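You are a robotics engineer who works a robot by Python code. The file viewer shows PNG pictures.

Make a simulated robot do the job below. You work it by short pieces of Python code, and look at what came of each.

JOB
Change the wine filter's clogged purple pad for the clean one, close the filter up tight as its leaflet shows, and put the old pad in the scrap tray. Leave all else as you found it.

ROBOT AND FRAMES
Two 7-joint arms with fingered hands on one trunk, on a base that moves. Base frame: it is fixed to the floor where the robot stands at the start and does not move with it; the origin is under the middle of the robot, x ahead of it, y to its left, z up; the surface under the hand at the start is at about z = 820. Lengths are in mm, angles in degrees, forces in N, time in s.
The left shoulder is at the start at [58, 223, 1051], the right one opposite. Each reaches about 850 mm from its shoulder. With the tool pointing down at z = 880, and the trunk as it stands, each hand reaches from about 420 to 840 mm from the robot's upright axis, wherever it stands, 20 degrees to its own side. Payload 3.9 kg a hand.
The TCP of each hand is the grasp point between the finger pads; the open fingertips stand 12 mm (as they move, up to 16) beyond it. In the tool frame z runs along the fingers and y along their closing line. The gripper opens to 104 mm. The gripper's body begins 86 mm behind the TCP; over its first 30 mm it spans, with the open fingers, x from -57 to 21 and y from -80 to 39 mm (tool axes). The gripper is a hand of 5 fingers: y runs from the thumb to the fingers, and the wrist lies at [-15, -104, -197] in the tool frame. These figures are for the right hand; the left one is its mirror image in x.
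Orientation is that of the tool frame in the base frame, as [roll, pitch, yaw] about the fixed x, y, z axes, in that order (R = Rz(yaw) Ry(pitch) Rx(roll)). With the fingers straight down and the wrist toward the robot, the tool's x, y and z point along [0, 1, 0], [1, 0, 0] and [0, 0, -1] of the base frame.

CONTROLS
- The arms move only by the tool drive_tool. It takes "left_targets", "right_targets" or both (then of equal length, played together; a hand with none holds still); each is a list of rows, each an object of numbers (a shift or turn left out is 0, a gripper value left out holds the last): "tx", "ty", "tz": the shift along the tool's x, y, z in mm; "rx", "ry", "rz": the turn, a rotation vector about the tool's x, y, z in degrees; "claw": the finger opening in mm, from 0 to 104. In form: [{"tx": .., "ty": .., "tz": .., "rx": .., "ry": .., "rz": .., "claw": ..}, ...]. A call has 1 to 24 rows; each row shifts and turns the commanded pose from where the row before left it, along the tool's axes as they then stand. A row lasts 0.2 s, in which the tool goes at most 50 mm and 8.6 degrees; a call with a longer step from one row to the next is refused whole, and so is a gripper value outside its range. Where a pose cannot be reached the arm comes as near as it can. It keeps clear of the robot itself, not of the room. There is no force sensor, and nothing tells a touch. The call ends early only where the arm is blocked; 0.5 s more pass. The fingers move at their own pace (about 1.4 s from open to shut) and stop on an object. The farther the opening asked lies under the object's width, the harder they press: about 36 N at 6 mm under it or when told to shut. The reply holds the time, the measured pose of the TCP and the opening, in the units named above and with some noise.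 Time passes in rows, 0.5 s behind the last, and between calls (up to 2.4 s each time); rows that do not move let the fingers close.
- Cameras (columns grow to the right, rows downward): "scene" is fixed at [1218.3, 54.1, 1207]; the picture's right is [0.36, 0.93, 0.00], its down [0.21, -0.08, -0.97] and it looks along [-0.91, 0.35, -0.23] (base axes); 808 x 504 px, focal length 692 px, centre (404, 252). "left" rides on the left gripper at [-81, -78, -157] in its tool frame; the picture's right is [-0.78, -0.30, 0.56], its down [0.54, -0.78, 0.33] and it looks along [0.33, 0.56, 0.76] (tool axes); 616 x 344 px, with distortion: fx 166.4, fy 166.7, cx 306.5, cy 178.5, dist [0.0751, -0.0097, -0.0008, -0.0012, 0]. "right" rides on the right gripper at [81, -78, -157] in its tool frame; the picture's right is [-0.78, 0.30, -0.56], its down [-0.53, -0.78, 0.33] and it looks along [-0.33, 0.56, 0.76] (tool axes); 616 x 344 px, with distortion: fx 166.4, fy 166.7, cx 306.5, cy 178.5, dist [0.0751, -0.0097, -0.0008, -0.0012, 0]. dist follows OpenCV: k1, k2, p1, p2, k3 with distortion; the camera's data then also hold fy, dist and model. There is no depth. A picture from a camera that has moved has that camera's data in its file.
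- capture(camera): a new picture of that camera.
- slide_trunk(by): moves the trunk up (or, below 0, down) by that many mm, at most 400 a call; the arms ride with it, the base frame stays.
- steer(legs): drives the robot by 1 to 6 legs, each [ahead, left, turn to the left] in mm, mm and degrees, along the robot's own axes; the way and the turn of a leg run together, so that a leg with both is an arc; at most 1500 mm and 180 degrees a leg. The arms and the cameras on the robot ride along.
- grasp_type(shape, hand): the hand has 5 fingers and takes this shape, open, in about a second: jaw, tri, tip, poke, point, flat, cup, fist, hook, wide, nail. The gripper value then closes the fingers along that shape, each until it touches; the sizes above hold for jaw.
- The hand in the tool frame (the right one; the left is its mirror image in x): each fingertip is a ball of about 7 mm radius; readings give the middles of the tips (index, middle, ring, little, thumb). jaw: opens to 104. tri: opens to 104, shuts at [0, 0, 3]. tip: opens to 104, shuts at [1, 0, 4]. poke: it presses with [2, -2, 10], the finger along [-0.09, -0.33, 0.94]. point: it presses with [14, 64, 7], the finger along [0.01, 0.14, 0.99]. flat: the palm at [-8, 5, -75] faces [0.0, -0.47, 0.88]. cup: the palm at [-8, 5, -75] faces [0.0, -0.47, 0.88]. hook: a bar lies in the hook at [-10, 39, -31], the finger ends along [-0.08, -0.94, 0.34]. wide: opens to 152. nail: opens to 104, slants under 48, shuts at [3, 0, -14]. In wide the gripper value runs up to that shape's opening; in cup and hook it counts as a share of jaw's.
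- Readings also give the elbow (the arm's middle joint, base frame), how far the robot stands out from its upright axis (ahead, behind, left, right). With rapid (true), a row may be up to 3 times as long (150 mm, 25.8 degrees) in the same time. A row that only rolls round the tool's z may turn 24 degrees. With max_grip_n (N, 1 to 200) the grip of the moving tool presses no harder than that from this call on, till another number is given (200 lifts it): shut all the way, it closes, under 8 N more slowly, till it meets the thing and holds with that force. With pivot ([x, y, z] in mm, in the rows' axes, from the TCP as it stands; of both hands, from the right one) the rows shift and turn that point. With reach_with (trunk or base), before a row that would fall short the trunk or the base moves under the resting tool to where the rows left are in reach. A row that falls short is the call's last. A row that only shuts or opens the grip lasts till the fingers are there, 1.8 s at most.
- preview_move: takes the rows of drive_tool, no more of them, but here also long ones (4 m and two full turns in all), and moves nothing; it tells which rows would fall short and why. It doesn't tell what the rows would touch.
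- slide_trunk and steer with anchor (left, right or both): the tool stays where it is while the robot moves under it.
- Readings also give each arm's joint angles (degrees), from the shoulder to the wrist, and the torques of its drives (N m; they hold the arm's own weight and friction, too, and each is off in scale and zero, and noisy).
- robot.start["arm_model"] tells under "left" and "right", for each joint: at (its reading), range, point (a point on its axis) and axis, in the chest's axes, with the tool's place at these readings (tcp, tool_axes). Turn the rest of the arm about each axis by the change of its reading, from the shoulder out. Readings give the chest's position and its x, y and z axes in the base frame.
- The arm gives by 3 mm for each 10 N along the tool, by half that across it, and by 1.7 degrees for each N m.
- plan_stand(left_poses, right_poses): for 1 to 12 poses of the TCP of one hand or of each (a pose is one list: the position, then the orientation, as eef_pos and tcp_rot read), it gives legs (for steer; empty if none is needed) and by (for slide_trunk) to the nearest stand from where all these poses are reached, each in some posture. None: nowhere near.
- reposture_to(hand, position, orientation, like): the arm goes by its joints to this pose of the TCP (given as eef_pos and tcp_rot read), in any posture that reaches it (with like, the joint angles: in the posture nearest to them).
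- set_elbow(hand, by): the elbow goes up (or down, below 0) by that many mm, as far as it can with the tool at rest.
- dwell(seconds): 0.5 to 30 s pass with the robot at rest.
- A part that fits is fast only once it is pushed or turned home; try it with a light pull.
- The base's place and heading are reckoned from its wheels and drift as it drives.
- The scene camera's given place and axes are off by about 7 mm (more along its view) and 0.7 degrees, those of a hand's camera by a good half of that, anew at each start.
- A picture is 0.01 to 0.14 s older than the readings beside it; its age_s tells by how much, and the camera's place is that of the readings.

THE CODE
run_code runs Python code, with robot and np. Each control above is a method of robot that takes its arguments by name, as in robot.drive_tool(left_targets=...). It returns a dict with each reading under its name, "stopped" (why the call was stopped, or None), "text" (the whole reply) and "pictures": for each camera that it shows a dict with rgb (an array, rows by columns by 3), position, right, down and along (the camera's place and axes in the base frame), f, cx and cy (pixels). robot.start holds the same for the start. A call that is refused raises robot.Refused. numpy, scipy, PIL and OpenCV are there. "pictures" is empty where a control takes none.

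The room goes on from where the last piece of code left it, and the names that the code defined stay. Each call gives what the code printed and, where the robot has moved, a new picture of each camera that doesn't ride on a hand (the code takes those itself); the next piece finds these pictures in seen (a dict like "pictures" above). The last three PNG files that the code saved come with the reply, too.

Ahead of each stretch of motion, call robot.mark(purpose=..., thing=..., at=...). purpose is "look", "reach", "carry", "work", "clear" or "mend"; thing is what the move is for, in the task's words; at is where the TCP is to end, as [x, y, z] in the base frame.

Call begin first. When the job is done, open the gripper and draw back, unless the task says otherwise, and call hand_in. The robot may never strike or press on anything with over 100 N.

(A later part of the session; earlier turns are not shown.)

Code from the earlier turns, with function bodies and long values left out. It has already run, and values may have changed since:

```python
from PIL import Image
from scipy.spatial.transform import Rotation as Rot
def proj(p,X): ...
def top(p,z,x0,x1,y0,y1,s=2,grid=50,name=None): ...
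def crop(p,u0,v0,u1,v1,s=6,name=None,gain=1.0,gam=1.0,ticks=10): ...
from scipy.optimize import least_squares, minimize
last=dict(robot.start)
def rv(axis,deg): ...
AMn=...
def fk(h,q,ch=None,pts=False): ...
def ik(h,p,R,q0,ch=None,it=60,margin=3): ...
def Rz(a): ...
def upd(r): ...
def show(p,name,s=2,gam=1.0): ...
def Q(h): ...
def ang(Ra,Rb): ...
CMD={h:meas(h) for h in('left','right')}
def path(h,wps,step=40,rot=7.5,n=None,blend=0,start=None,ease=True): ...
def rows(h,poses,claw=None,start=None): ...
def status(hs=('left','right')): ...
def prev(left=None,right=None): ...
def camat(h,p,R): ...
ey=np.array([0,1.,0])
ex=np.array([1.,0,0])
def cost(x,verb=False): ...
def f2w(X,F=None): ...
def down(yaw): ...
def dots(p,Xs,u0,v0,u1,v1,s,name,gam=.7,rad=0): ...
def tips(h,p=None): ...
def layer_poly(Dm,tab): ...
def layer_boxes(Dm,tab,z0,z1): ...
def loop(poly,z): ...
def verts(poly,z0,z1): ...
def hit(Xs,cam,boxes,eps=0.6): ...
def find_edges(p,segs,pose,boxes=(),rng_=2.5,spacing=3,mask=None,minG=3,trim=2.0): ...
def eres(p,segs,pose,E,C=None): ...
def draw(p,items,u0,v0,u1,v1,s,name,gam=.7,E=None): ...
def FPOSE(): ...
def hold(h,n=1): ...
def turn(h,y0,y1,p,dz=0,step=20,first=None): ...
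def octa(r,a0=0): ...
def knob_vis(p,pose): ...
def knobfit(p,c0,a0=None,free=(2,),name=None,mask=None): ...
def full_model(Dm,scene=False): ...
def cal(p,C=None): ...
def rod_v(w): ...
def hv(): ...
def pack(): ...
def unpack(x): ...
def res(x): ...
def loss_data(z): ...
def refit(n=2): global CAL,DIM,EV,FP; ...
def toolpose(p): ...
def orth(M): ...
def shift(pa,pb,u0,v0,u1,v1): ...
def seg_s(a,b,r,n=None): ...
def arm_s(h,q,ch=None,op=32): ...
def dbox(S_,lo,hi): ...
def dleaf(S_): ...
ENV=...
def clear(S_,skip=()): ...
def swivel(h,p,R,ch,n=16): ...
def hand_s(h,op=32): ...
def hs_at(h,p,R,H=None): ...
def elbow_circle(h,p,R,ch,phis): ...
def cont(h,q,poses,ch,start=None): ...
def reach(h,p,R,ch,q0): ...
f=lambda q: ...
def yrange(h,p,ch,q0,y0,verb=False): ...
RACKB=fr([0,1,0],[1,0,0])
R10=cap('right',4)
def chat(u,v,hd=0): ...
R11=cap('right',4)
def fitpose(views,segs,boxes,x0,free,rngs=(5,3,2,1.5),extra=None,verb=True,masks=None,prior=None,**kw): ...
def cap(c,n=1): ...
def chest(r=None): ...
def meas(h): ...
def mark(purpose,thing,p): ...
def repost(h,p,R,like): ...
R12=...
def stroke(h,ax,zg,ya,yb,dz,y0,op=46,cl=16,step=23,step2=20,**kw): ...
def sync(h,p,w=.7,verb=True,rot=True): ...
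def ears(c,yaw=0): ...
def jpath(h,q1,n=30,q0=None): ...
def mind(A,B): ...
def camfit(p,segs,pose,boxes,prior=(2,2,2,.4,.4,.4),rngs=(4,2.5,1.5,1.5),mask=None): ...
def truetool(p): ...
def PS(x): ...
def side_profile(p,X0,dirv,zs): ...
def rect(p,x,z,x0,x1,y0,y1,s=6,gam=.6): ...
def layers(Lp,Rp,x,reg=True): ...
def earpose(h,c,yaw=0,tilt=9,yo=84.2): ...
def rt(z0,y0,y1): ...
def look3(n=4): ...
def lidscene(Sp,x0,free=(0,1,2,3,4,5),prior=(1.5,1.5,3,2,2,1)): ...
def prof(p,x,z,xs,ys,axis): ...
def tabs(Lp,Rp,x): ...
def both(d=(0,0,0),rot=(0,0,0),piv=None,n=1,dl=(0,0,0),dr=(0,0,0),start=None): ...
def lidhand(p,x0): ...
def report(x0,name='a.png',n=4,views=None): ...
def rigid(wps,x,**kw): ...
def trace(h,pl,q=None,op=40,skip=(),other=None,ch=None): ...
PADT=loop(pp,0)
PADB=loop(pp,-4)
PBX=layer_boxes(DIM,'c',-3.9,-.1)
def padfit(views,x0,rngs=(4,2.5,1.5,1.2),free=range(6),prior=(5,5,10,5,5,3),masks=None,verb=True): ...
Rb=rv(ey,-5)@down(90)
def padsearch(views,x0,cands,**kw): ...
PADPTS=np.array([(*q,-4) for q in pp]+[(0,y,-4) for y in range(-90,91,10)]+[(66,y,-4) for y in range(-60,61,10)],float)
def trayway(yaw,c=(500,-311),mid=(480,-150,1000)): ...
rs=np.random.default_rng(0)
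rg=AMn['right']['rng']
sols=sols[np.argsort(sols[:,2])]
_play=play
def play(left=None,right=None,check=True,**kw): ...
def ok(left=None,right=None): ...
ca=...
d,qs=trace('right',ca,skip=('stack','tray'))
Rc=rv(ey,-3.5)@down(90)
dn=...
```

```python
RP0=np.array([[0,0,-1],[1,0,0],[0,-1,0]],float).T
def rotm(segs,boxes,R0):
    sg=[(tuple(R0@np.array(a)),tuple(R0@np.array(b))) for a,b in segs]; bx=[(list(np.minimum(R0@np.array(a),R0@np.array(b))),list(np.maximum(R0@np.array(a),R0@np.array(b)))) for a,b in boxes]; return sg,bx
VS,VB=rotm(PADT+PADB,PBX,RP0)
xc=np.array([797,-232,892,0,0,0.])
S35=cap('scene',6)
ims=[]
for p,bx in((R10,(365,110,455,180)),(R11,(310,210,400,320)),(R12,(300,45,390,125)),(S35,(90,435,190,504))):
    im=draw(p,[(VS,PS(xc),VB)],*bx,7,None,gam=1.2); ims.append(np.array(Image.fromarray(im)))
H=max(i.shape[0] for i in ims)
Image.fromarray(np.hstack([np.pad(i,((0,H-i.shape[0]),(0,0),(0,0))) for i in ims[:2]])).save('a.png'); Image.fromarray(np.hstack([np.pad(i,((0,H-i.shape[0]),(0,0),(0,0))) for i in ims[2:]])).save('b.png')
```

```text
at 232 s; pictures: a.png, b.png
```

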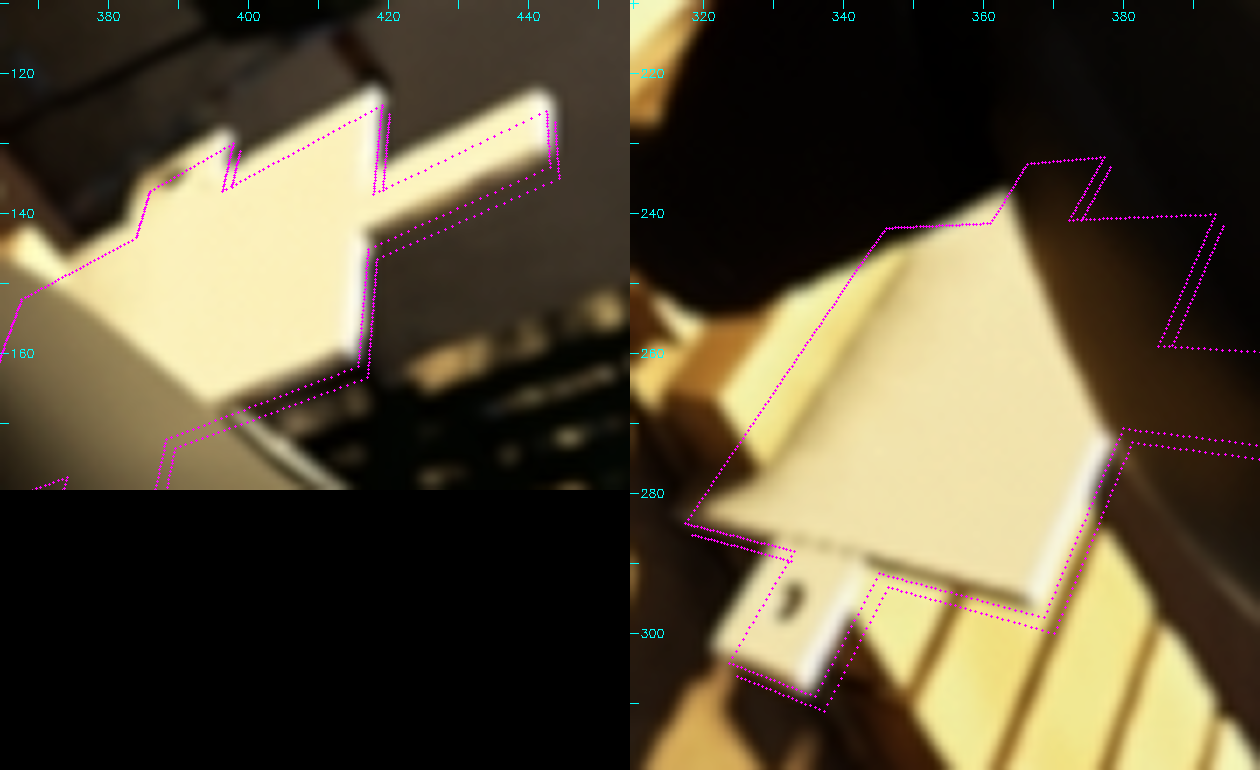

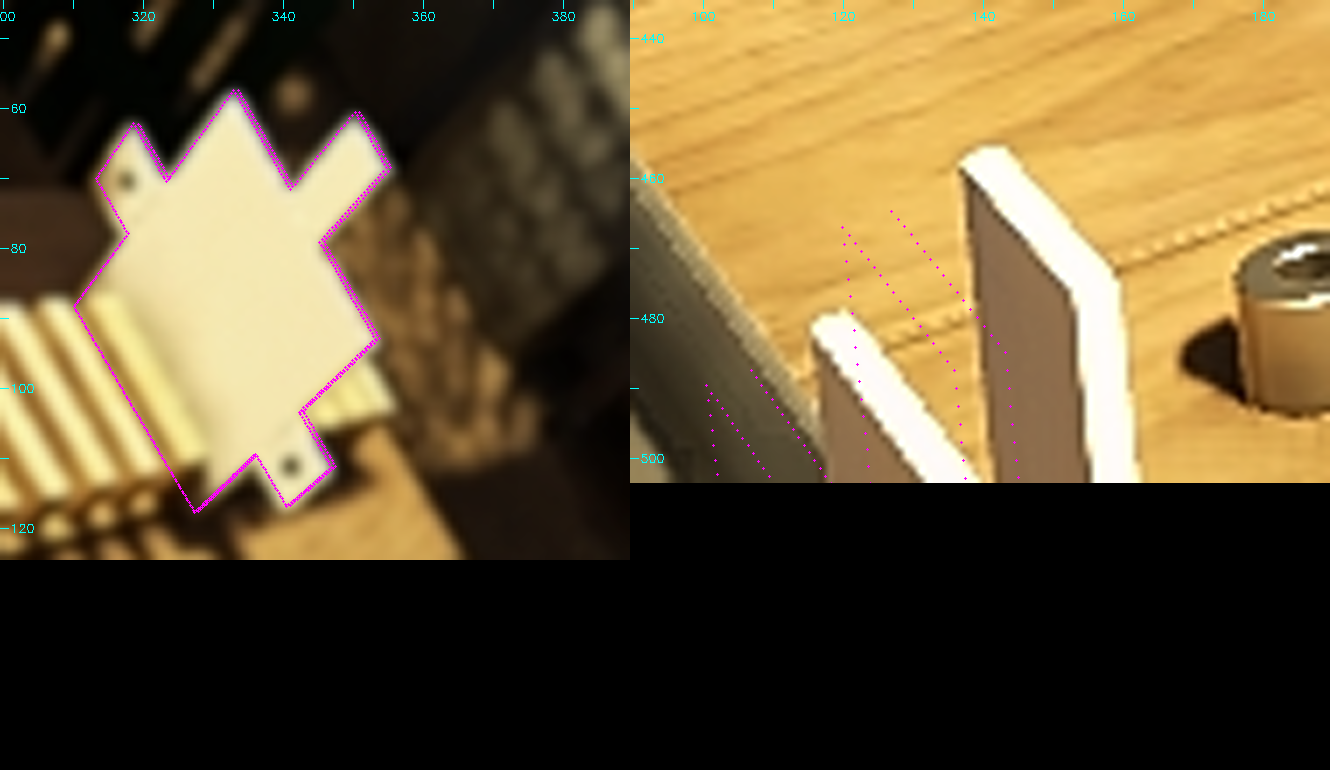

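```python
cor=[((0,-14,106),(136.5,457.5)),((0,14,106),(152.5,476)),((4,-14,106),(143,455.3)),((4,14,106),(159,473)),((0,-66,66),(115.3,480.7)),((4,-66,66),(121.5,478.7))]
def cres(ps): return np.concatenate([proj(cal(S35),ps[1]@np.array([c[1],c[0],c[2]])+ps[0])-uv for c,uv in cor])
s=least_squares(lambda y:np.r_[cres(PS(np.r_[y,0,0,0])),(y[0]-797)/2],[797,-222,892]); print(s.x,s.fun.round(1))
xc=np.r_[s.x,0,0,0]
VB2=VB+[([-55,-40,-70],[55,40,-38])]
xc,Es=fitpose([S35,R10,R11,R12],VS,VB2,xc,range(6),rngs=(3,2,1.5),spacing=2,prior=[6,10,6,6,2,4])
ims=[]
for p,bx,E in zip((S35,R10,R11,R12),((90,435,190,504),(365,110,455,180),(310,210,400,320),(300,45,390,125)),Es):
    ims.append(draw(p,[(VS,PS(xc),VB2)],*bx,7,None,gam=1.2,E=E))
H=max(i.shape[0] for i in ims)
Image.fromarray(np.hstack([np.pad(i,((0,H-i.shape[0]),(0,0),(0,0))) for i in ims[:2]])).save('a.png'); Image.fromarray(np.hstack([np.pad(i,((0,H-i.shape[0]),(0,0),(0,0))) for i in ims[2:]])).save('b.png')
o,R=PS(xc); print('tab grip',o+R@[0,2,87])
```

```text
[ 796.45 -222.28  894.46] [-0.5 -0.7  0.3  0.7 -0.2 -0.7  0.8  1.3 -0.2 -0.4 -0.2 -0.5 -0.3]
fit [ 796.47 -224.53  894.25   -1.3     0.16   -0.69] n [89, 64, 72, 86] med [0.25, 0.46, 0.44, 0.7] sd [0.35 0.37 0.18 0.22 0.18 0.17]
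tab grip [ 796.77 -220.55  981.18]
at 232 s; pictures: a.png, b.png
```

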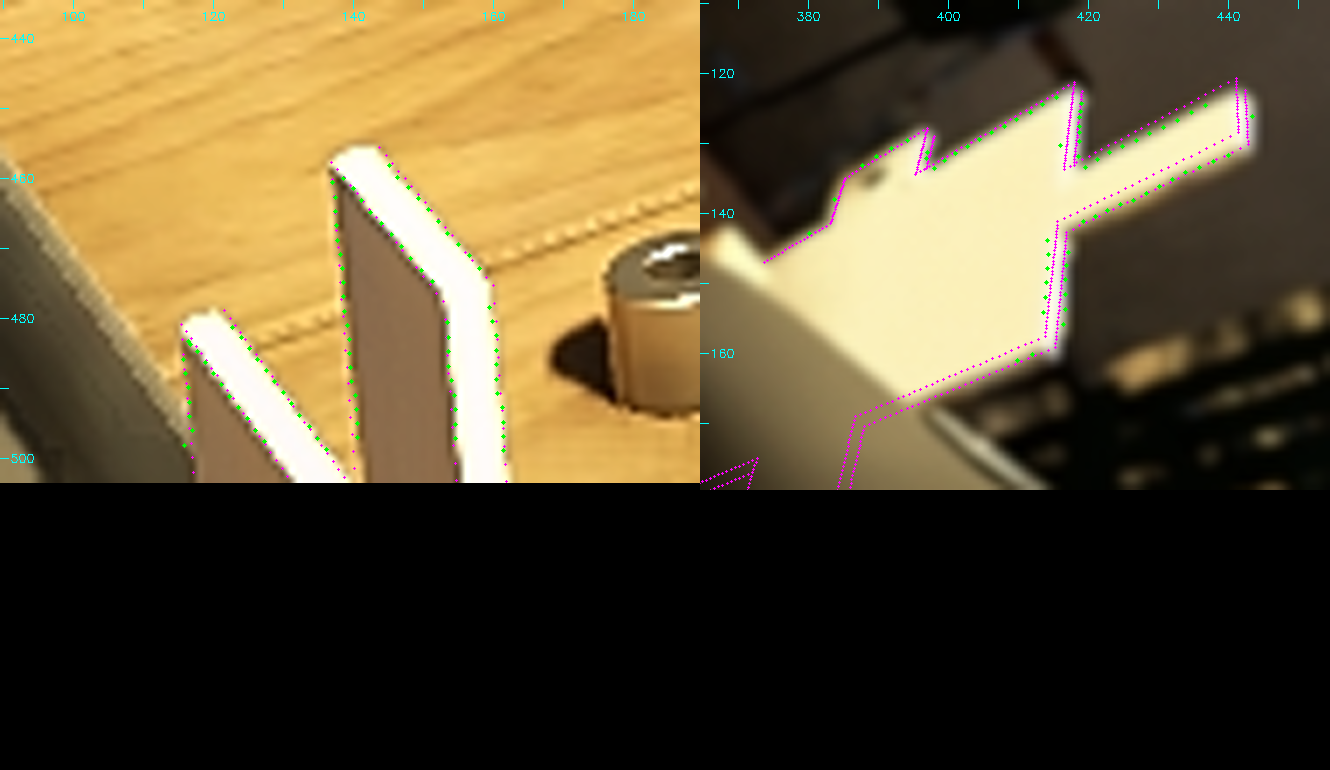

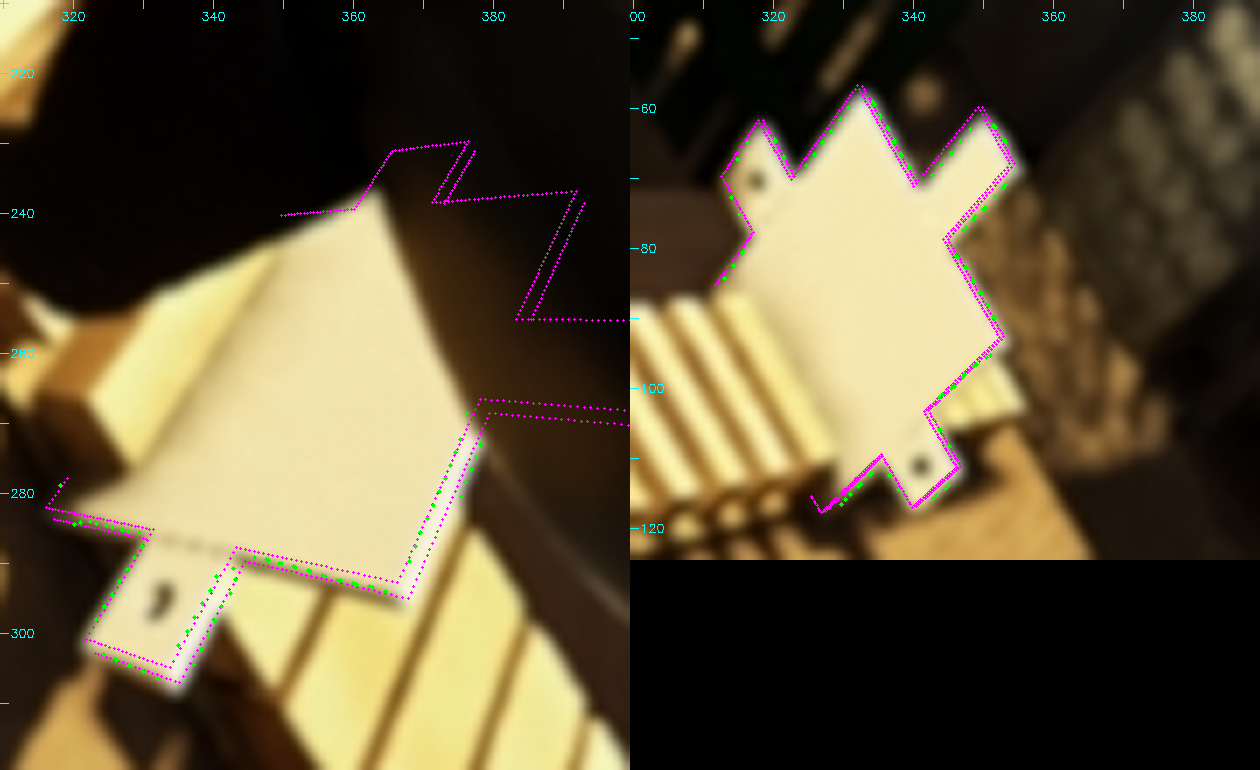

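```python
ENV['clean']=([698,-228,826],[896,-217,1002]); ENV['parts']=([525,-122,820],[636,-14,846])
gC=np.array([796.8,-224.4,981.5]); preC=gC+[0,-45,3]
p0,R0=CMD['right']; u1=p0+[8,0,70]
for nm,wps in dict(direct=[(u1,R0),(preC+[-20,-50,10],RACKB),(preC,RACKB)],
                   viaYaw0=[(u1,R0),((650,-320,1000),down(20)),(preC+[0,-40,10],RACKB),(preC,RACKB)],
                   viaYaw45=[(u1,R0),((600,-320,980),rv(ex,35)@down(45)),(preC+[0,-40,10],RACKB),(preC,RACKB)]).items():
    pl=path('right',wps,blend=30); d,qs=trace('right',pl); print(nm,len(pl),d); print(qs[::3].round().astype(int).tolist(),f(qs[-1]))
    print(ok(right=pl))
for like in([34,56,-16,52,147,-58,-4],[33,49,0,52,130,-63,3],[36,39,22,52,105,-73,9]):
    q,e=ik('right',gC,RACKB,like); 
    for nm,wps in dict(a=[(gC+[0,0,70],RACKB),((560,20,1100),Rb),((459,162,1030),Rb),((459,162,906),Rb)],b=[(gC+[0,0,70],RACKB),((650,-50,1130),rv(ex,45)@down(60)),((480,140,1060),Rb),((459,162,906),Rb)]).items():
        pl=path('right',wps,blend=30,start=(gC,RACKB)); d,qs=trace('right',pl,q=q,skip=('clean','stack')); print(nm,f(q),len(pl),d); print('    ',qs[::4].round().astype(int).tolist(),f(qs[-1]))
```

```text
direct 20 {'rodR': 337, 'rodL': 499, 'stack': 314, 'rack': 123, 'tray': -5, 'pack': 284, 'clean': 30, 'parts': 160, 'leaf': 539, 'ikerr': -100}
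[[89, 119, -107, 119, 120, -60, -88], [91, 111, -99, 107, 134, -71, -78], [92, 100, -103, 86, 151, -76, -73], [133, 94, -146, 72, 163, -77, -61], [139, 98, -146, 74, 163, -65, -40], [142, 100, -146, 77, 163, -50, -18], [138, 94, -146, 84, 163, -30, 5]] [137, 92, -146, 85, 163, -27, 7]
right hand would fall short: row 10, 11, 12, 13, 14, 15, 16, 17, 18, 19, 20 (row 10: joint 5 at its end (1 is at the shoulder); short by 17.0 mm and 6.0 degrees; another posture of the arm reaches the last pose; with reach_with the robot looks for a place from which the rows are in reach)
right fingertips at the last pose, as now bent (base frame): [[868.0, 4.0, 996.0], [868.0, 4.0, 978.0], [853.0, -65.0, 962.0], [854.0, -70.0, 951.0], [812.0, -16.0, 986.0]]
False
viaYaw0 25 {'rodR': 330, 'rodL': 493, 'stack': 314, 'rack': 72, 'tray': -5, 'pack': 269, 'clean': 30, 'parts': 160, 'leaf': 539, 'ikerr': 0}
[[89, 119, -107, 119, 120, -60, -88], [89, 117, -93, 118, 121, -63, -68], [87, 111, -86, 114, 113, -56, -40], [84, 103, -77, 109, 97, -56, -8], [84, 96, -76, 97, 102, -56, 2], [83, 91, -81, 79, 130, -53, -10], [77, 83, -84, 61, 160, -57, -21], [51, 69, -48, 42, 163, -67, -16], [44, 60, -35, 41, 163, -64, -12]] [44, 60, -35, 41, 163, -64, -12]
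True
viaYaw45 21 {'rodR': 338, 'rodL': 500, 'stack': 314, 'rack': 123, 'tray': -6, 'pack': 284, 'clean': 30, 'parts': 160, 'leaf': 539, 'ikerr': -100}
[[89, 118, -107, 119, 120, -60, -88], [92, 116, -98, 111, 132, -68, -78], [94, 110, -100, 98, 145, -65, -70], [96, 104, -103, 88, 157, -59, -61], [140, 98, -146, 74, 163, -62, -47], [141, 98, -146, 77, 163, -50, -26], [140, 96, -146, 80, 163, -37, -2]] [137, 92, -146, 85, 163, -27, 7]
right hand would fall short: row 13, 14, 15, 16, 17, 18, 19, 20, 21 (row 13: joint 3, 5 at its end (1 is at the shoulder); short by 3.0 mm and 1.0 degrees; another posture of the arm reaches the last pose; with reach_with the robot looks for a place from which the rows are in reach)
right fingertips at the last pose, as now bent (base frame): [[868.0, 4.0, 995.0], [868.0, 4.0, 977.0], [853.0, -65.0, 961.0], [854.0, -70.0, 950.0], [812.0, -16.0, 986.0]]
False
a [35, 55, -16, 52, 147, -57, -4] 27 {'rodR': 60, 'rodL': 57, 'rack': 88, 'tray': 97, 'pack': 164, 'parts': 150, 'leaf': 112, 'ikerr': 0}
     [[35, 57, -16, 55, 147, -56, -2], [40, 62, -19, 67, 140, -60, -5], [47, 63, -24, 79, 130, -67, -13], [59, 61, -31, 92, 116, -74, -14], [73, 53, -39, 105, 102, -84, -13], [79, 38, -50, 117, 88, -86, 1], [70, 29, -63, 122, 67, -78, 11]] [64, 30, -68, 121, 60, -72, 9]
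b [35, 55, -16, 52, 147, -57, -4] 24 {'rodR': 60, 'rodL': 57, 'rack': 88, 'tray': 97, 'pack': 164, 'parts': 161, 'leaf': 112, 'ikerr': 0}
     [[35, 57, -16, 55, 147, -56, -2], [33, 63, -14, 74, 143, -51, -7], [36, 66, -15, 91, 133, -49, -16], [51, 66, -25, 107, 115, -51, -14], [72, 50, -45, 118, 92, -69, 2], [77, 32, -63, 121, 75, -78, 10]] [66, 31, -71, 121, 61, -70, 10]
a [33, 48, 0, 52, 129, -62, 2] 27 {'rodR': 60, 'rodL': 57, 'rack': 88, 'tray': 73, 'pack': 164, 'parts': 125, 'leaf': 112, 'ikerr': 0}
     [[33, 50, -1, 55, 129, -61, 5], [37, 54, -4, 67, 125, -67, 2], [43, 56, -10, 79, 118, -74, -8], [53, 55, -19, 92, 108, -81, -12], [68, 48, -30, 105, 98, -91, -12], [74, 34, -43, 117, 84, -92, 1], [65, 26, -57, 122, 65, -84, 9]] [58, 28, -61, 121, 58, -78, 6]
b [33, 48, 0, 52, 129, -62, 2] 24 {'rodR': 60, 'rodL': 57, 'rack': 88, 'tray': 73, 'pack': 164, 'parts': 136, 'leaf': 112, 'ikerr': 0}
     [[33, 50, -1, 55, 129, -61, 5], [31, 54, 0, 74, 125, -58, 2], [33, 56, -1, 91, 118, -58, -8], [45, 57, -12, 107, 106, -60, -10], [66, 45, -36, 118, 88, -76, 2], [71, 29, -56, 121, 72, -83, 9]] [60, 29, -64, 121, 59, -75, 7]
a [36, 38, 21, 52, 104, -72, 8] 27 {'rodR': 60, 'rodL': 57, 'rack': 88, 'tray': 42, 'pack': 164, 'parts': 92, 'leaf': 112, 'ikerr': 0}
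     [[36, 38, 21, 55, 104, -72, 11], [39, 41, 16, 67, 103, -79, 7], [42, 42, 8, 79, 101, -88, -3], [50, 42, -2, 92, 96, -94, -9], [62, 38, -17, 105, 90, -102, -11], [66, 26, -32, 117, 78, -103, -1], [56, 20, -47, 122, 60, -93, 4]] [49, 22, -51, 121, 54, -86, 0]
b [36, 38, 21, 52, 104, -72, 8] 24 {'rodR': 60, 'rodL': 57, 'rack': 88, 'tray': 45, 'pack': 164, 'parts': 99, 'leaf': 112, 'ikerr': 0}
     [[36, 38, 21, 55, 104, -72, 11], [35, 40, 19, 74, 102, -73, 9], [36, 39, 15, 91, 99, -75, -2], [43, 40, 3, 107, 93, -79, -6], [58, 34, -23, 118, 81, -89, 1], [62, 22, -46, 121, 67, -94, 5]] [51, 24, -53, 121, 55, -84, 1]
at 232 s; pictures: scene
```

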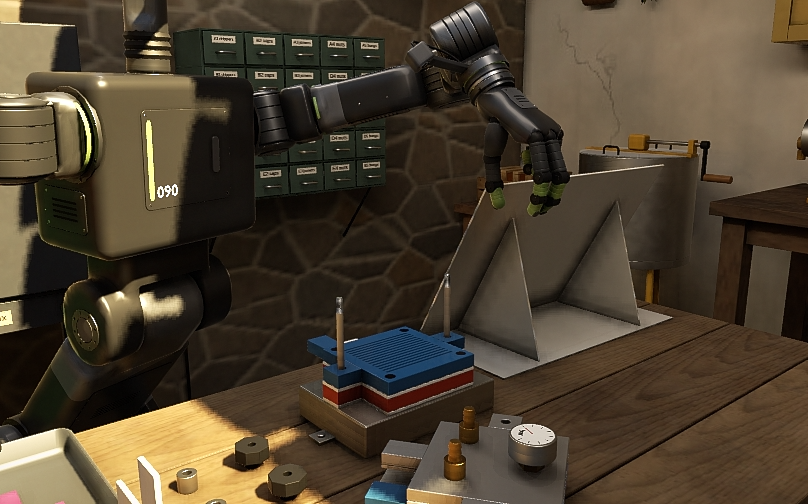

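```python
upw=path('right',[(p0+[12,0,95],R0)],step=40); d,qs=trace('right',upw); q1=qs[-1]
preC=gC+[0,-38,0]
q2,e=ik('right',preC,RACKB,[34,52,-8,48,138,-63,0]); print(f(q1),f(q2),e)
o=[]
for t in np.linspace(0,1,21):
    q=q1+(q2-q1)*t; S_,k=arm_s('right',q,None,44); dd=clear(S_); o.append(dd); 
    if round(t*20)%2==0: print(fk('right',q)[0].round(),{k:round(v) for k,v in dd.items() if k in('rack','tray','clean')})
mind_={k:round(min(d[k] for d in o)) for k in o[0]}; print(mind_)
if min(mind_.values())>20:
    mark('clear','clogged purple pad',upw[-1][0]); play(right=upw,quiet=True)
    mark('reach','clean pad',gC); repost('right',preC,RACKB,q2)
    R36=cap('right',4); S36=cap('scene',4)
    xr,E=fitpose([R36],VS,VB2,xc,[0,1,2],rngs=(4,3,2,1.5),spacing=2)
    draw(R36,[(VS,PS(xr),VB2)],220,120,440,344,5,'a.png',gam=.8,E=E); dots(S36,tips('right')[[0,1,4]],20,420,200,504,7,'b.png',rad=7)
```

```text
[90, 120, -93, 121, 124, -72, -80] [37, 52, -8, 43, 138, -67, -3] 0.04889736942430919
[ 440. -312.  932.] {'rack': 281, 'tray': 71, 'clean': 214}
[ 491. -323.  955.] {'rack': 245, 'tray': 94, 'clean': 170}
[ 542. -320.  980.] {'rack': 215, 'tray': 119, 'clean': 130}
[ 589. -306. 1003.] {'rack': 192, 'tray': 140, 'clean': 86}
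[ 633. -287. 1024.] {'rack': 184, 'tray': 159, 'clean': 50}
[ 671. -266. 1041.] {'rack': 187, 'tray': 176, 'clean': 39}
[ 706. -248. 1052.] {'rack': 185, 'tray': 193, 'clean': 47}
[ 736. -238. 1055.] {'rack': 182, 'tray': 191, 'clean': 39}
[ 762. -237. 1047.] {'rack': 172, 'tray': 160, 'clean': 29}
[ 783. -245. 1023.] {'rack': 131, 'tray': 126, 'clean': 14}
[ 797. -262.  982.] {'rack': 69, 'tray': 80, 'clean': 23}
{'rodR': 330, 'rodL': 487, 'stack': 317, 'rack': 69, 'tray': 71, 'pack': 262, 'clean': 14, 'parts': 182, 'leaf': 539}
at 232 s; pictures: none, as the robot has not moved
```

```python
preC=gC+[-12,-72,0]
q2,e=ik('right',preC,RACKB,[36,54,-8,42,138,-65,0]); print(f(q1),f(q2),e)
o=[clear(arm_s('right',q1+(q2-q1)*t,None,44)[0]) for t in np.linspace(0,1,31)]
mind_={k:round(min(d[k] for d in o)) for k in o[0]}; print(mind_)
if min(mind_.values())>28 and e<.5:
    mark('clear','clogged purple pad',upw[-1][0]); play(right=upw,quiet=True)
    mark('reach','clean pad',gC); repost('right',preC,RACKB,q2)
    play(right=path('right',[(gC+[0,-26,0],RACKB)],step=25))
    R36=cap('right',4); S36=cap('scene',4)
    xr,E=fitpose([R36],VS,VB2,xc,[0,1,2],rngs=(4,3,2,1.5),spacing=2)
    draw(R36,[(VS,PS(xr),VB2)],220,120,440,344,5,'a.png',gam=.8,E=E); dots(S36,tips('right')[[0,1,4]],20,420,200,504,7,'b.png',rad=7)
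```

```text
[90, 120, -93, 121, 124, -72, -80] [38, 55, -7, 38, 139, -72, -5] 0.058987635247237644
{'rodR': 337, 'rodL': 497, 'stack': 317, 'rack': 69, 'tray': 71, 'pack': 294, 'clean': 42, 'parts': 182, 'leaf': 539}
code101:7: UserWarning: Gimbal lock detected. Setting third angle to zero since it is not possible to uniquely determine all angles.
  mark('reach','clean pad',gC); repost('right',preC,RACKB,q2)
right at [ 786.   -297.03  981.2 ] err [ 1.2  -0.63 -0.3 ] rot err [-0.1   0.18  0.  ] grip 43.1 q [ 37.  54.  -5.  39. 138. -72.  -4.] tq [8.98, 16.16, 5.39, 4.74, 1.16, -0.13, -0.03]
right at [ 797.21 -250.39  982.2 ] err [0.41 0.01 0.7 ] rot err [-0.01  0.1   0.  ] grip 43.1 q [ 35.  52.  -5.  47. 136. -65.  -1.] tq [8.58, 14.7, 6.09, 5.13, 1.13, 0.0, 0.06]
fit [ 793.78 -226.04  893.92   -1.3     0.16   -0.69] n [171] med [0.38] sd [0.1  0.41 0.3 ]
Traceback (most recent call last):
  File "code101", line 11, in <module>
    draw(R36,[(VS,PS(xr),VB2)],220,120,440,344,5,'a.png',gam=.8,E=E); dots(S36,tips('right')[[0,1,4]],20,420,200,504,7,'b.png',rad=7)
    ~~~~^^^^^^^^^^^^^^^^^^^^^^^^^^^^^^^^^^^^^^^^^^^^^^^^^^^^^^^^^^^^
  File "code19", line 67, in draw
    for uv in E[2]: cv2.circle(im,(int((uv[0]-u0+.5)*s),int((uv[1]-v0+.5)*s)),2,(0,255,0),-1)
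              ~^^^
IndexError: list index out of range
at 239 s; pictures: scene
```

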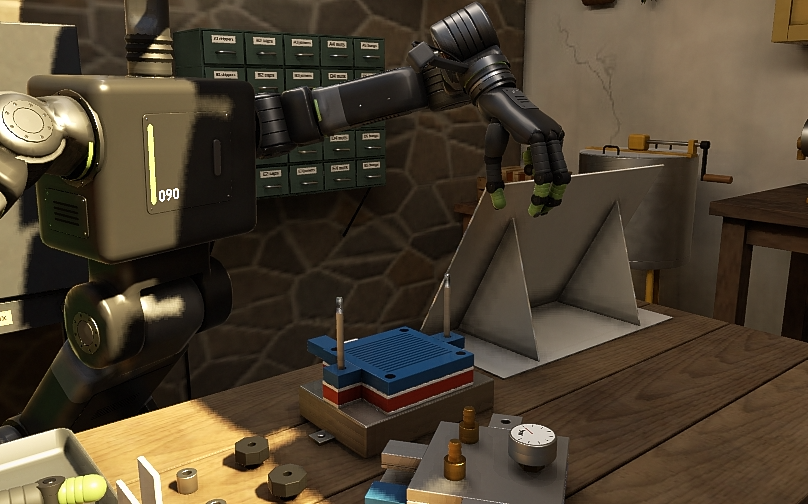

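```python
xr,E=fitpose([R36],VS,VB2,xr,range(6),rngs=(3,2,1.5),spacing=2,prior=[20,20,20,2,2,2])
draw(R36,[(VS,PS(xr),VB2)],220,120,440,344,5,'a.png',gam=.8,E=E[0]); dots(S36,tips('right')[[0,1,4]],20,420,200,504,7,'b.png',rad=7)
print(toolpose(R36)[0],meas('right')[0]); print(tips('right')); print('tab by hand cam',PS(xr)[0]+PS(xr)[1]@[0,2,87])
```

```text
fit [ 793.79 -224.96  894.51    0.45   -0.23    0.12] n [169] med [0.21] sd [0.1  0.56 0.32 0.31 0.14 0.39]
[ 796.48 -249.62  981.58] [ 797.21 -250.39  982.2 ]
[[ 826.23 -246.79  991.45]
 [ 826.29 -246.39  972.15]
 [ 790.47 -305.59  957.72]
 [ 788.65 -311.9   946.03]
 [ 766.01 -247.49  982.25]]
tab by hand cam [ 793.45 -223.64  981.52]
at 239 s; pictures: a.png, b.png
```

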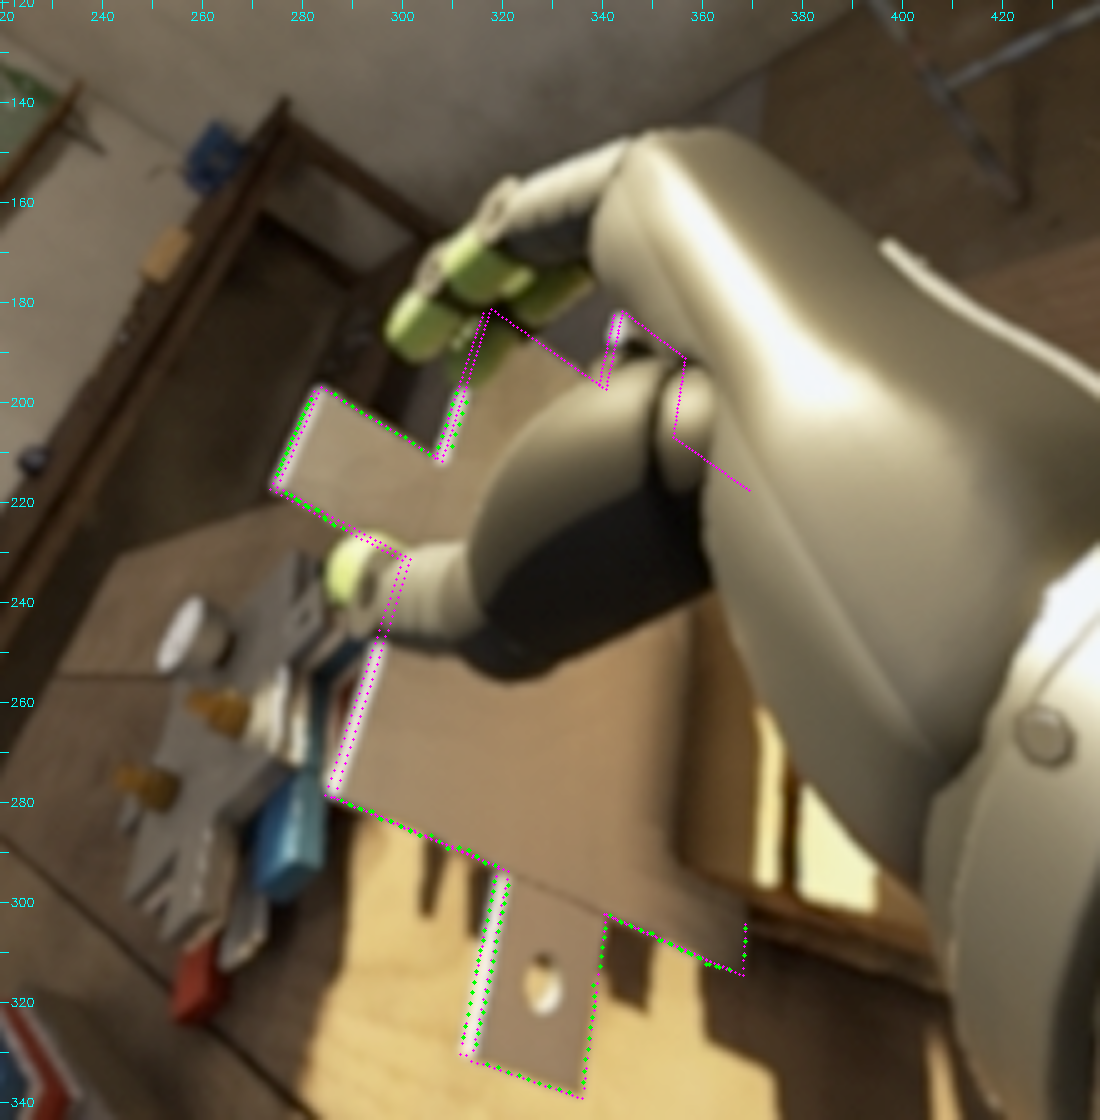

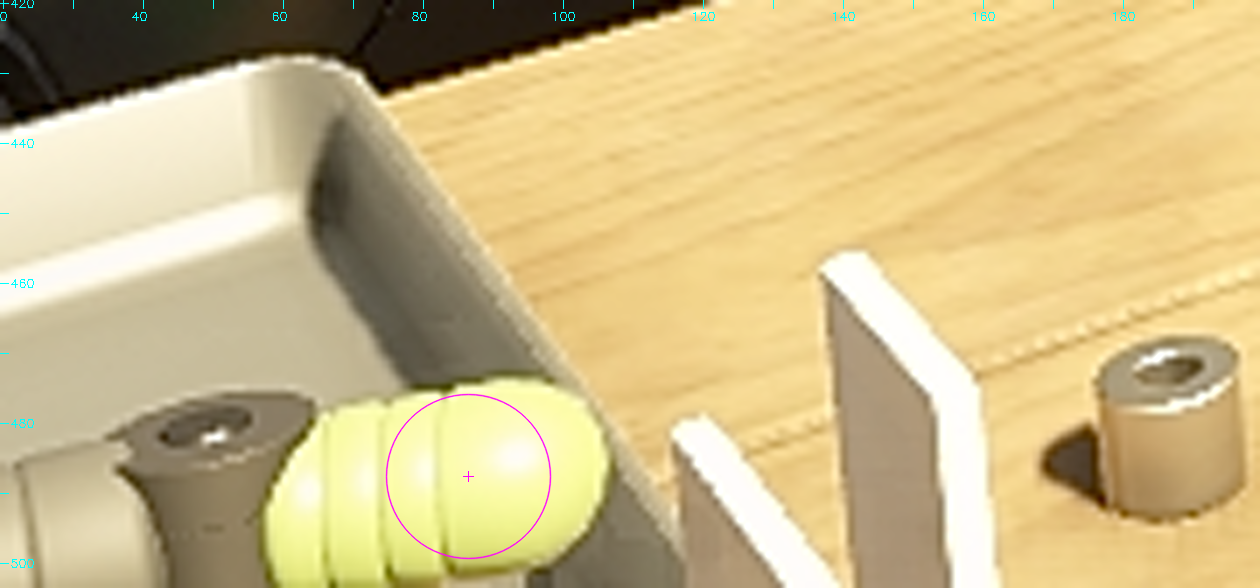

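```python
gC2=CMD['right'][0]+[-3.0,22.2,0]
play(right=path('right',[(gC2,RACKB)],n=3),rc=[40])
R37=cap('right',4); S37=cap('scene',4)
xr,E=fitpose([R37],VS,VB2,xr,range(6),rngs=(3,2,1.5),spacing=2,prior=[20,20,20,1,1,1])
pt,Rt=toolpose(R37); print('tab in tool',Rt.T@(PS(xr)[0]+PS(xr)[1]@[0,2,87]-pt),last['right_fingertips'])
draw(R37,[(VS,PS(xr),VB2)],250,150,400,344,6,'a.png',gam=.8,E=E[0])
Xs=[PS(xc)[0]+PS(xc)[1]@[y,2,87+z] for y,z in((27,8.5),(27,-8.5),(-28,0))]
dots(S37,Xs,60,440,200,504,9,'b.png',rad=7)
```

```text
right at [ 793.59 -228.86  980.2 ] err [-0.21 -0.66 -1.3 ] rot err [-0.15  0.14 -0.  ] grip 39.5 q [ 32.  51.  -4.  53. 136. -60.   1.] tq [9.02, 13.68, 5.84, 4.91, 0.95, -0.05, -0.01]
fit [ 793.98 -223.3   894.34    0.53   -0.2     0.21] n [161] med [0.21] sd [0.11 0.46 0.32 0.23 0.13 0.3 ]
tab in tool [ 0.79 -0.32  5.15] [[8.2, 27.3, 3.9], [-9.3, 26.7, 4.0], [-24.5, -6.7, -55.2], [-35.9, -8.0, -60.6], [1.2, -28.4, 3.0]]
at 240 s; pictures: scene, a.png, b.png
```

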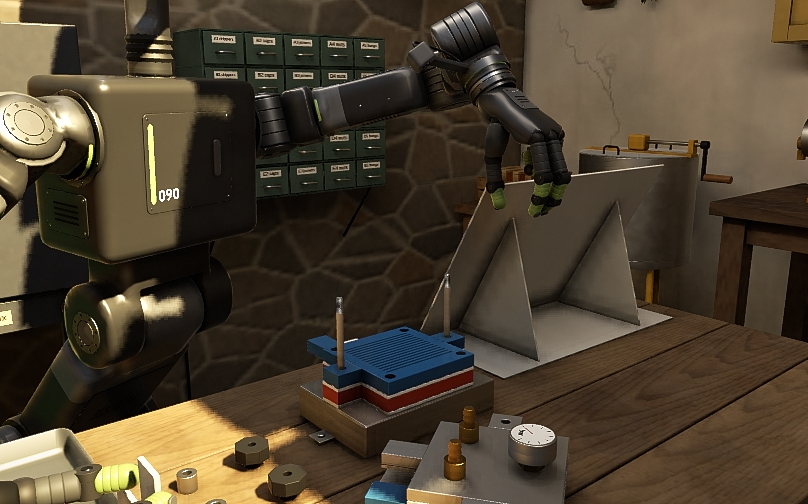

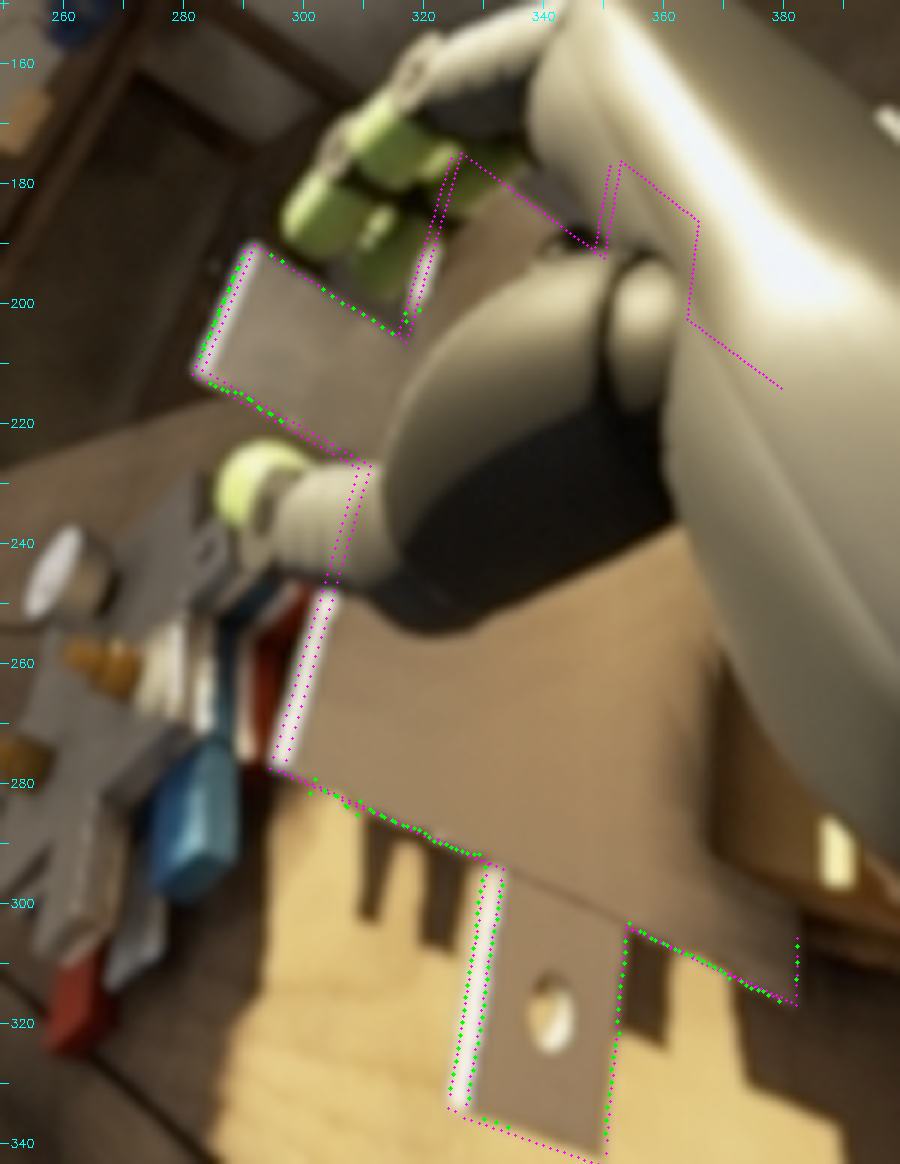

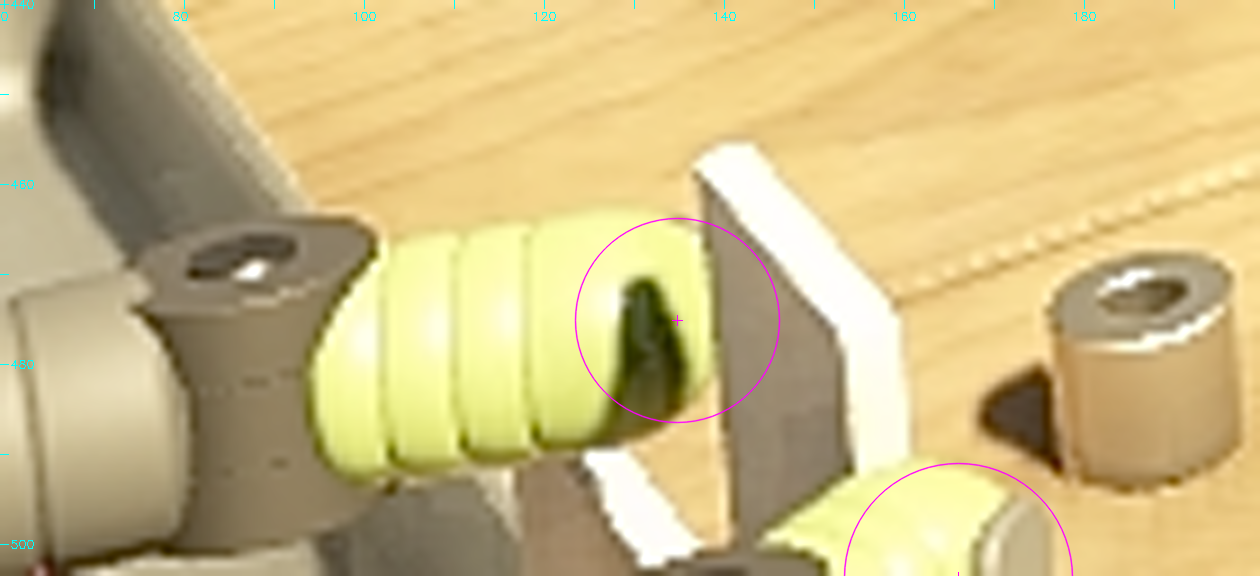

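```python
gC3=CMD['right'][0]+[-0.2,2.1,0.8]
play(right=[(gC3,RACKB)]*3,rc=[None,None,10],max_grip_n=22)
R38=cap('right',4); S38=cap('scene',4)
xr,E=fitpose([R38],VS,VB2,xr,range(6),rngs=(3,2,1.5),spacing=2,prior=[20,20,20,3,3,3])
pt,Rt=toolpose(R38); print('tab in tool',Rt.T@(PS(xr)[0]+PS(xr)[1]@[0,2,87]-pt),last['right_fingertips'])
draw(R38,[(VS,PS(xr),VB2)],250,150,400,344,6,'a.png',gam=.8,E=E[0]); crop(S38,60,440,200,504,9,'b.png');
```

```text
right at [ 793.83 -226.52  982.4 ] err [ 0.23 -0.42  0.1 ] rot err [-0.15  0.14 -0.  ] grip 22.1 q [ 32.  51.  -4.  54. 136. -60.   1.] tq [8.63, 14.24, 6.76, 5.41, 1.12, 0.03, 0.0]
fit [ 791.78 -224.35  894.39    0.24    0.16    1.27] n [157] med [0.26] sd [0.12 0.64 0.41 0.29 0.14 0.37]
tab in tool [ 0.03 -0.8   3.  ] [[9.2, 17.4, 4.1], [-8.5, 17.8, 3.8], [-25.0, -7.2, -61.8], [-36.3, -7.0, -67.4], [1.6, -18.1, 3.0]]
at 242 s; pictures: scene, a.png, b.png
```

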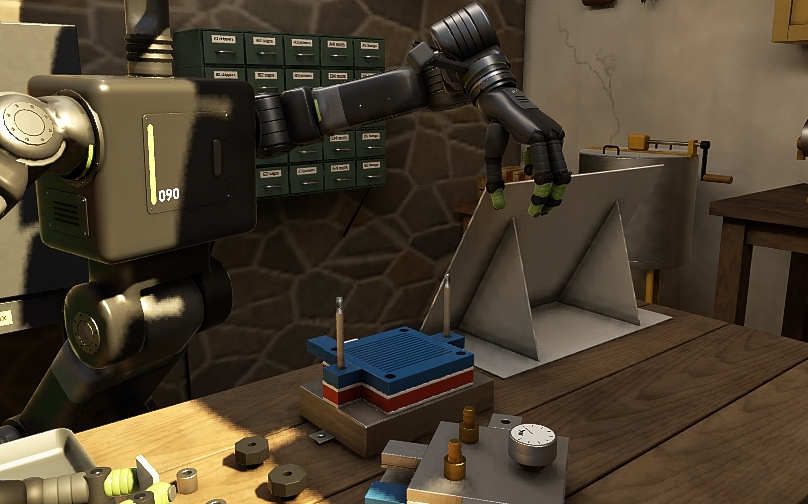

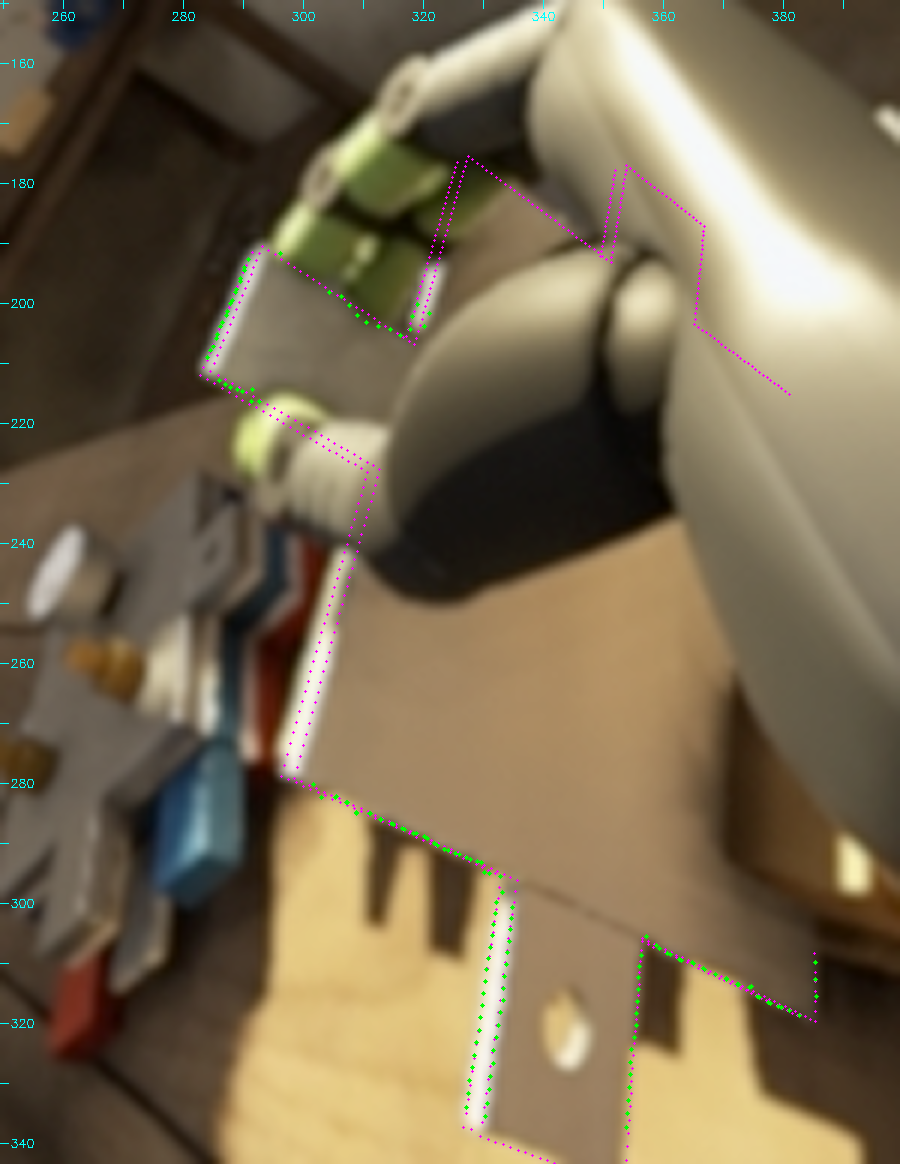

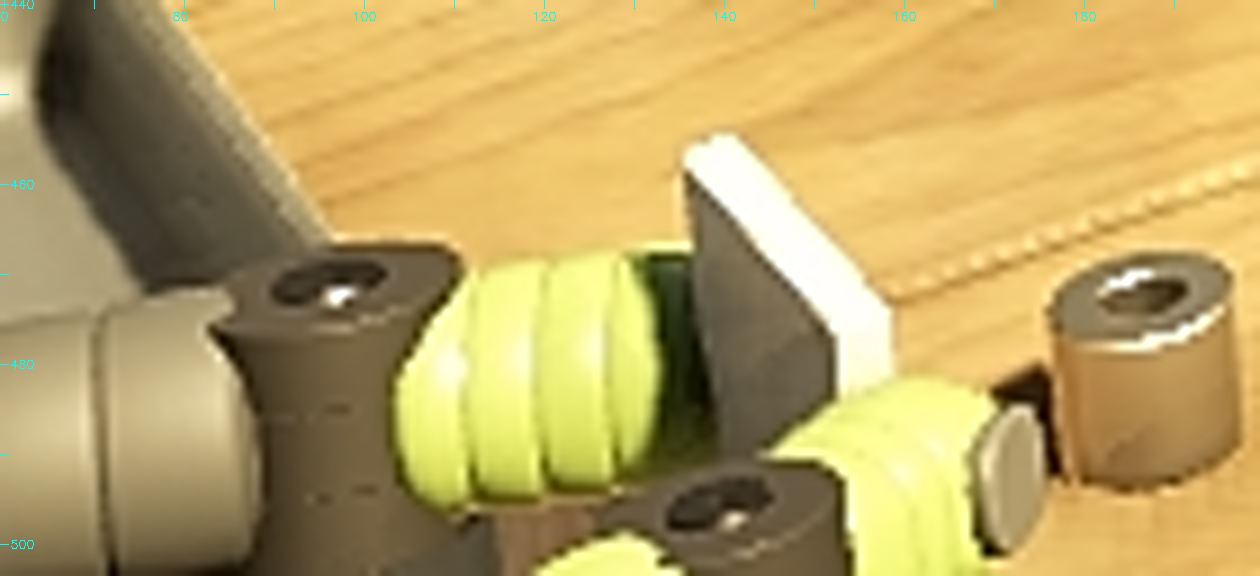

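```python
gC3=CMD['right'][0].copy()
PH=np.array([[-x-87,y,4+z+2] for x,y,z in np.r_[PADPTS,[(x,s*66,-4) for x in range(-60,61,10) for s in(1,-1)]]]); PH[:,2]=4
Rb6=rv(ey,-6)@down(90)
from scipy.spatial.transform import Slerp
sl=Slerp([0,1],Rot.from_matrix([RACKB,Rb6])); Rs=lambda t:sl(t).as_matrix()
lift=path('right',[(gC3+[0,0,50],RACKB)],step=14)
way=path('right',[(gC3+[-15,10,95],Rs(.06)),((640,-90,1125),Rs(.52)),((490,100,1065),Rs(.93)),((459,158,1022),Rb6),((459,161.9,1003),Rb6)],start=lift[-1],step=34,rot=6,blend=25)
d,qs=trace('right',lift+way,skip=('clean',),other=arm_s('left',Q('left'))[0]); print(d,len(way),f(qs[-1]),np.minimum(qs-rg[:,0],rg[:,1]-qs).min(0).round())
SL=arm_s('left',Q('left'),None,44)[0]
for p,R in way[::2]+way[-1:]:
    X=np.c_[PH@R.T+p,np.full(len(PH),2)]; print(p.round(),{k:round(v) for k,v in clear(X,('clean','tray','stack','parts')).items()},'left',round(mind(X,SL)))
print(ok(right=lift+way))
mark('carry','clean pad',(459,161.9,906))
play(right=lift)
R39=cap('right',3); S39=cap('scene',2)
xr2,E=fitpose([R39],VS,VB,xr+[0,0,50,0,0,0],range(6),rngs=(4,3,2,1.5),spacing=2,prior=[20,20,20,3,3,3])
pt,Rt=toolpose(R39); print('tab in tool',Rt.T@(PS(xr2)[0]+PS(xr2)[1]@[0,2,87]-pt),last['right_fingertips'])
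draw(R39,[(VS,PS(xr2),VB)],250,150,420,344,5,'a.png',gam=.8,E=E[0]);
```

```text
{'rodR': 82, 'rodL': 78, 'stack': 87, 'rack': 76, 'tray': 73, 'pack': 216, 'parts': 173, 'leaf': 115, 'ikerr': 0, 'other': 99} 23 [74, 26, -58, 122, 71, -84, 13] [ 94.  49.  89.  22.  29.  30. 159.]
[ 788. -223. 1048.] {'rodR': 328, 'rodL': 481, 'rack': 36, 'pack': 211, 'leaf': 585} left 490
[ 762. -201. 1083.] {'rodR': 320, 'rodL': 475, 'rack': 68, 'pack': 208, 'leaf': 569} left 452
[ 732. -174. 1093.] {'rodR': 303, 'rodL': 454, 'rack': 81, 'pack': 199, 'leaf': 536} left 413
[ 703. -147. 1103.] {'rodR': 282, 'rodL': 423, 'rack': 99, 'pack': 192, 'leaf': 500} left 374
[ 674. -121. 1113.] {'rodR': 255, 'rodL': 390, 'rack': 121, 'pack': 192, 'leaf': 462} left 333
[ 644.  -94. 1123.] {'rodR': 229, 'rodL': 358, 'rack': 148, 'pack': 197, 'leaf': 426} left 294
[ 610.  -52. 1113.] {'rodR': 181, 'rodL': 300, 'rack': 162, 'pack': 185, 'leaf': 366} left 250
[ 575.   -7. 1099.] {'rodR': 135, 'rodL': 237, 'rack': 177, 'pack': 174, 'leaf': 302} left 202
[ 539.   38. 1085.] {'rodR': 99, 'rodL': 179, 'rack': 195, 'pack': 170, 'leaf': 241} left 167
[ 503.   83. 1070.] {'rodR': 80, 'rodL': 118, 'rack': 221, 'pack': 178, 'leaf': 172} left 112
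[ 472.  133. 1040.] {'rodR': 53, 'rodL': 60, 'rack': 247, 'pack': 172, 'leaf': 110} left 61
[ 459.  162. 1003.] {'rodR': 22, 'rodL': 22, 'rack': 250, 'pack': 146, 'leaf': 83} left 64
[ 459.  162. 1003.] {'rodR': 22, 'rodL': 22, 'rack': 250, 'pack': 146, 'leaf': 83} left 64
True
right at [ 793.54 -222.95 1031.8 ] err [-0.06  3.15 -0.5 ] rot err [-0.15  0.14 -0.  ] grip 21.8 q [ 33.  56.  -6.  60. 136. -57.   8.] tq [8.34, 14.88, 7.12, 4.44, 1.04, 0.15, 0.04]
fit [ 794.28 -220.22  943.5    -0.28   -0.1     1.27] n [168] med [0.24] sd [0.13 0.62 0.46 0.24 0.14 0.32]
tab in tool [-2.64 -0.58  5.96] [[9.2, 17.4, 4.1], [-7.9, 18.8, 4.0], [-24.9, -4.0, -66.0], [-37.7, -4.8, -69.7], [1.6, -18.1, 3.0]]
at 243 s; pictures: scene, a.png
```

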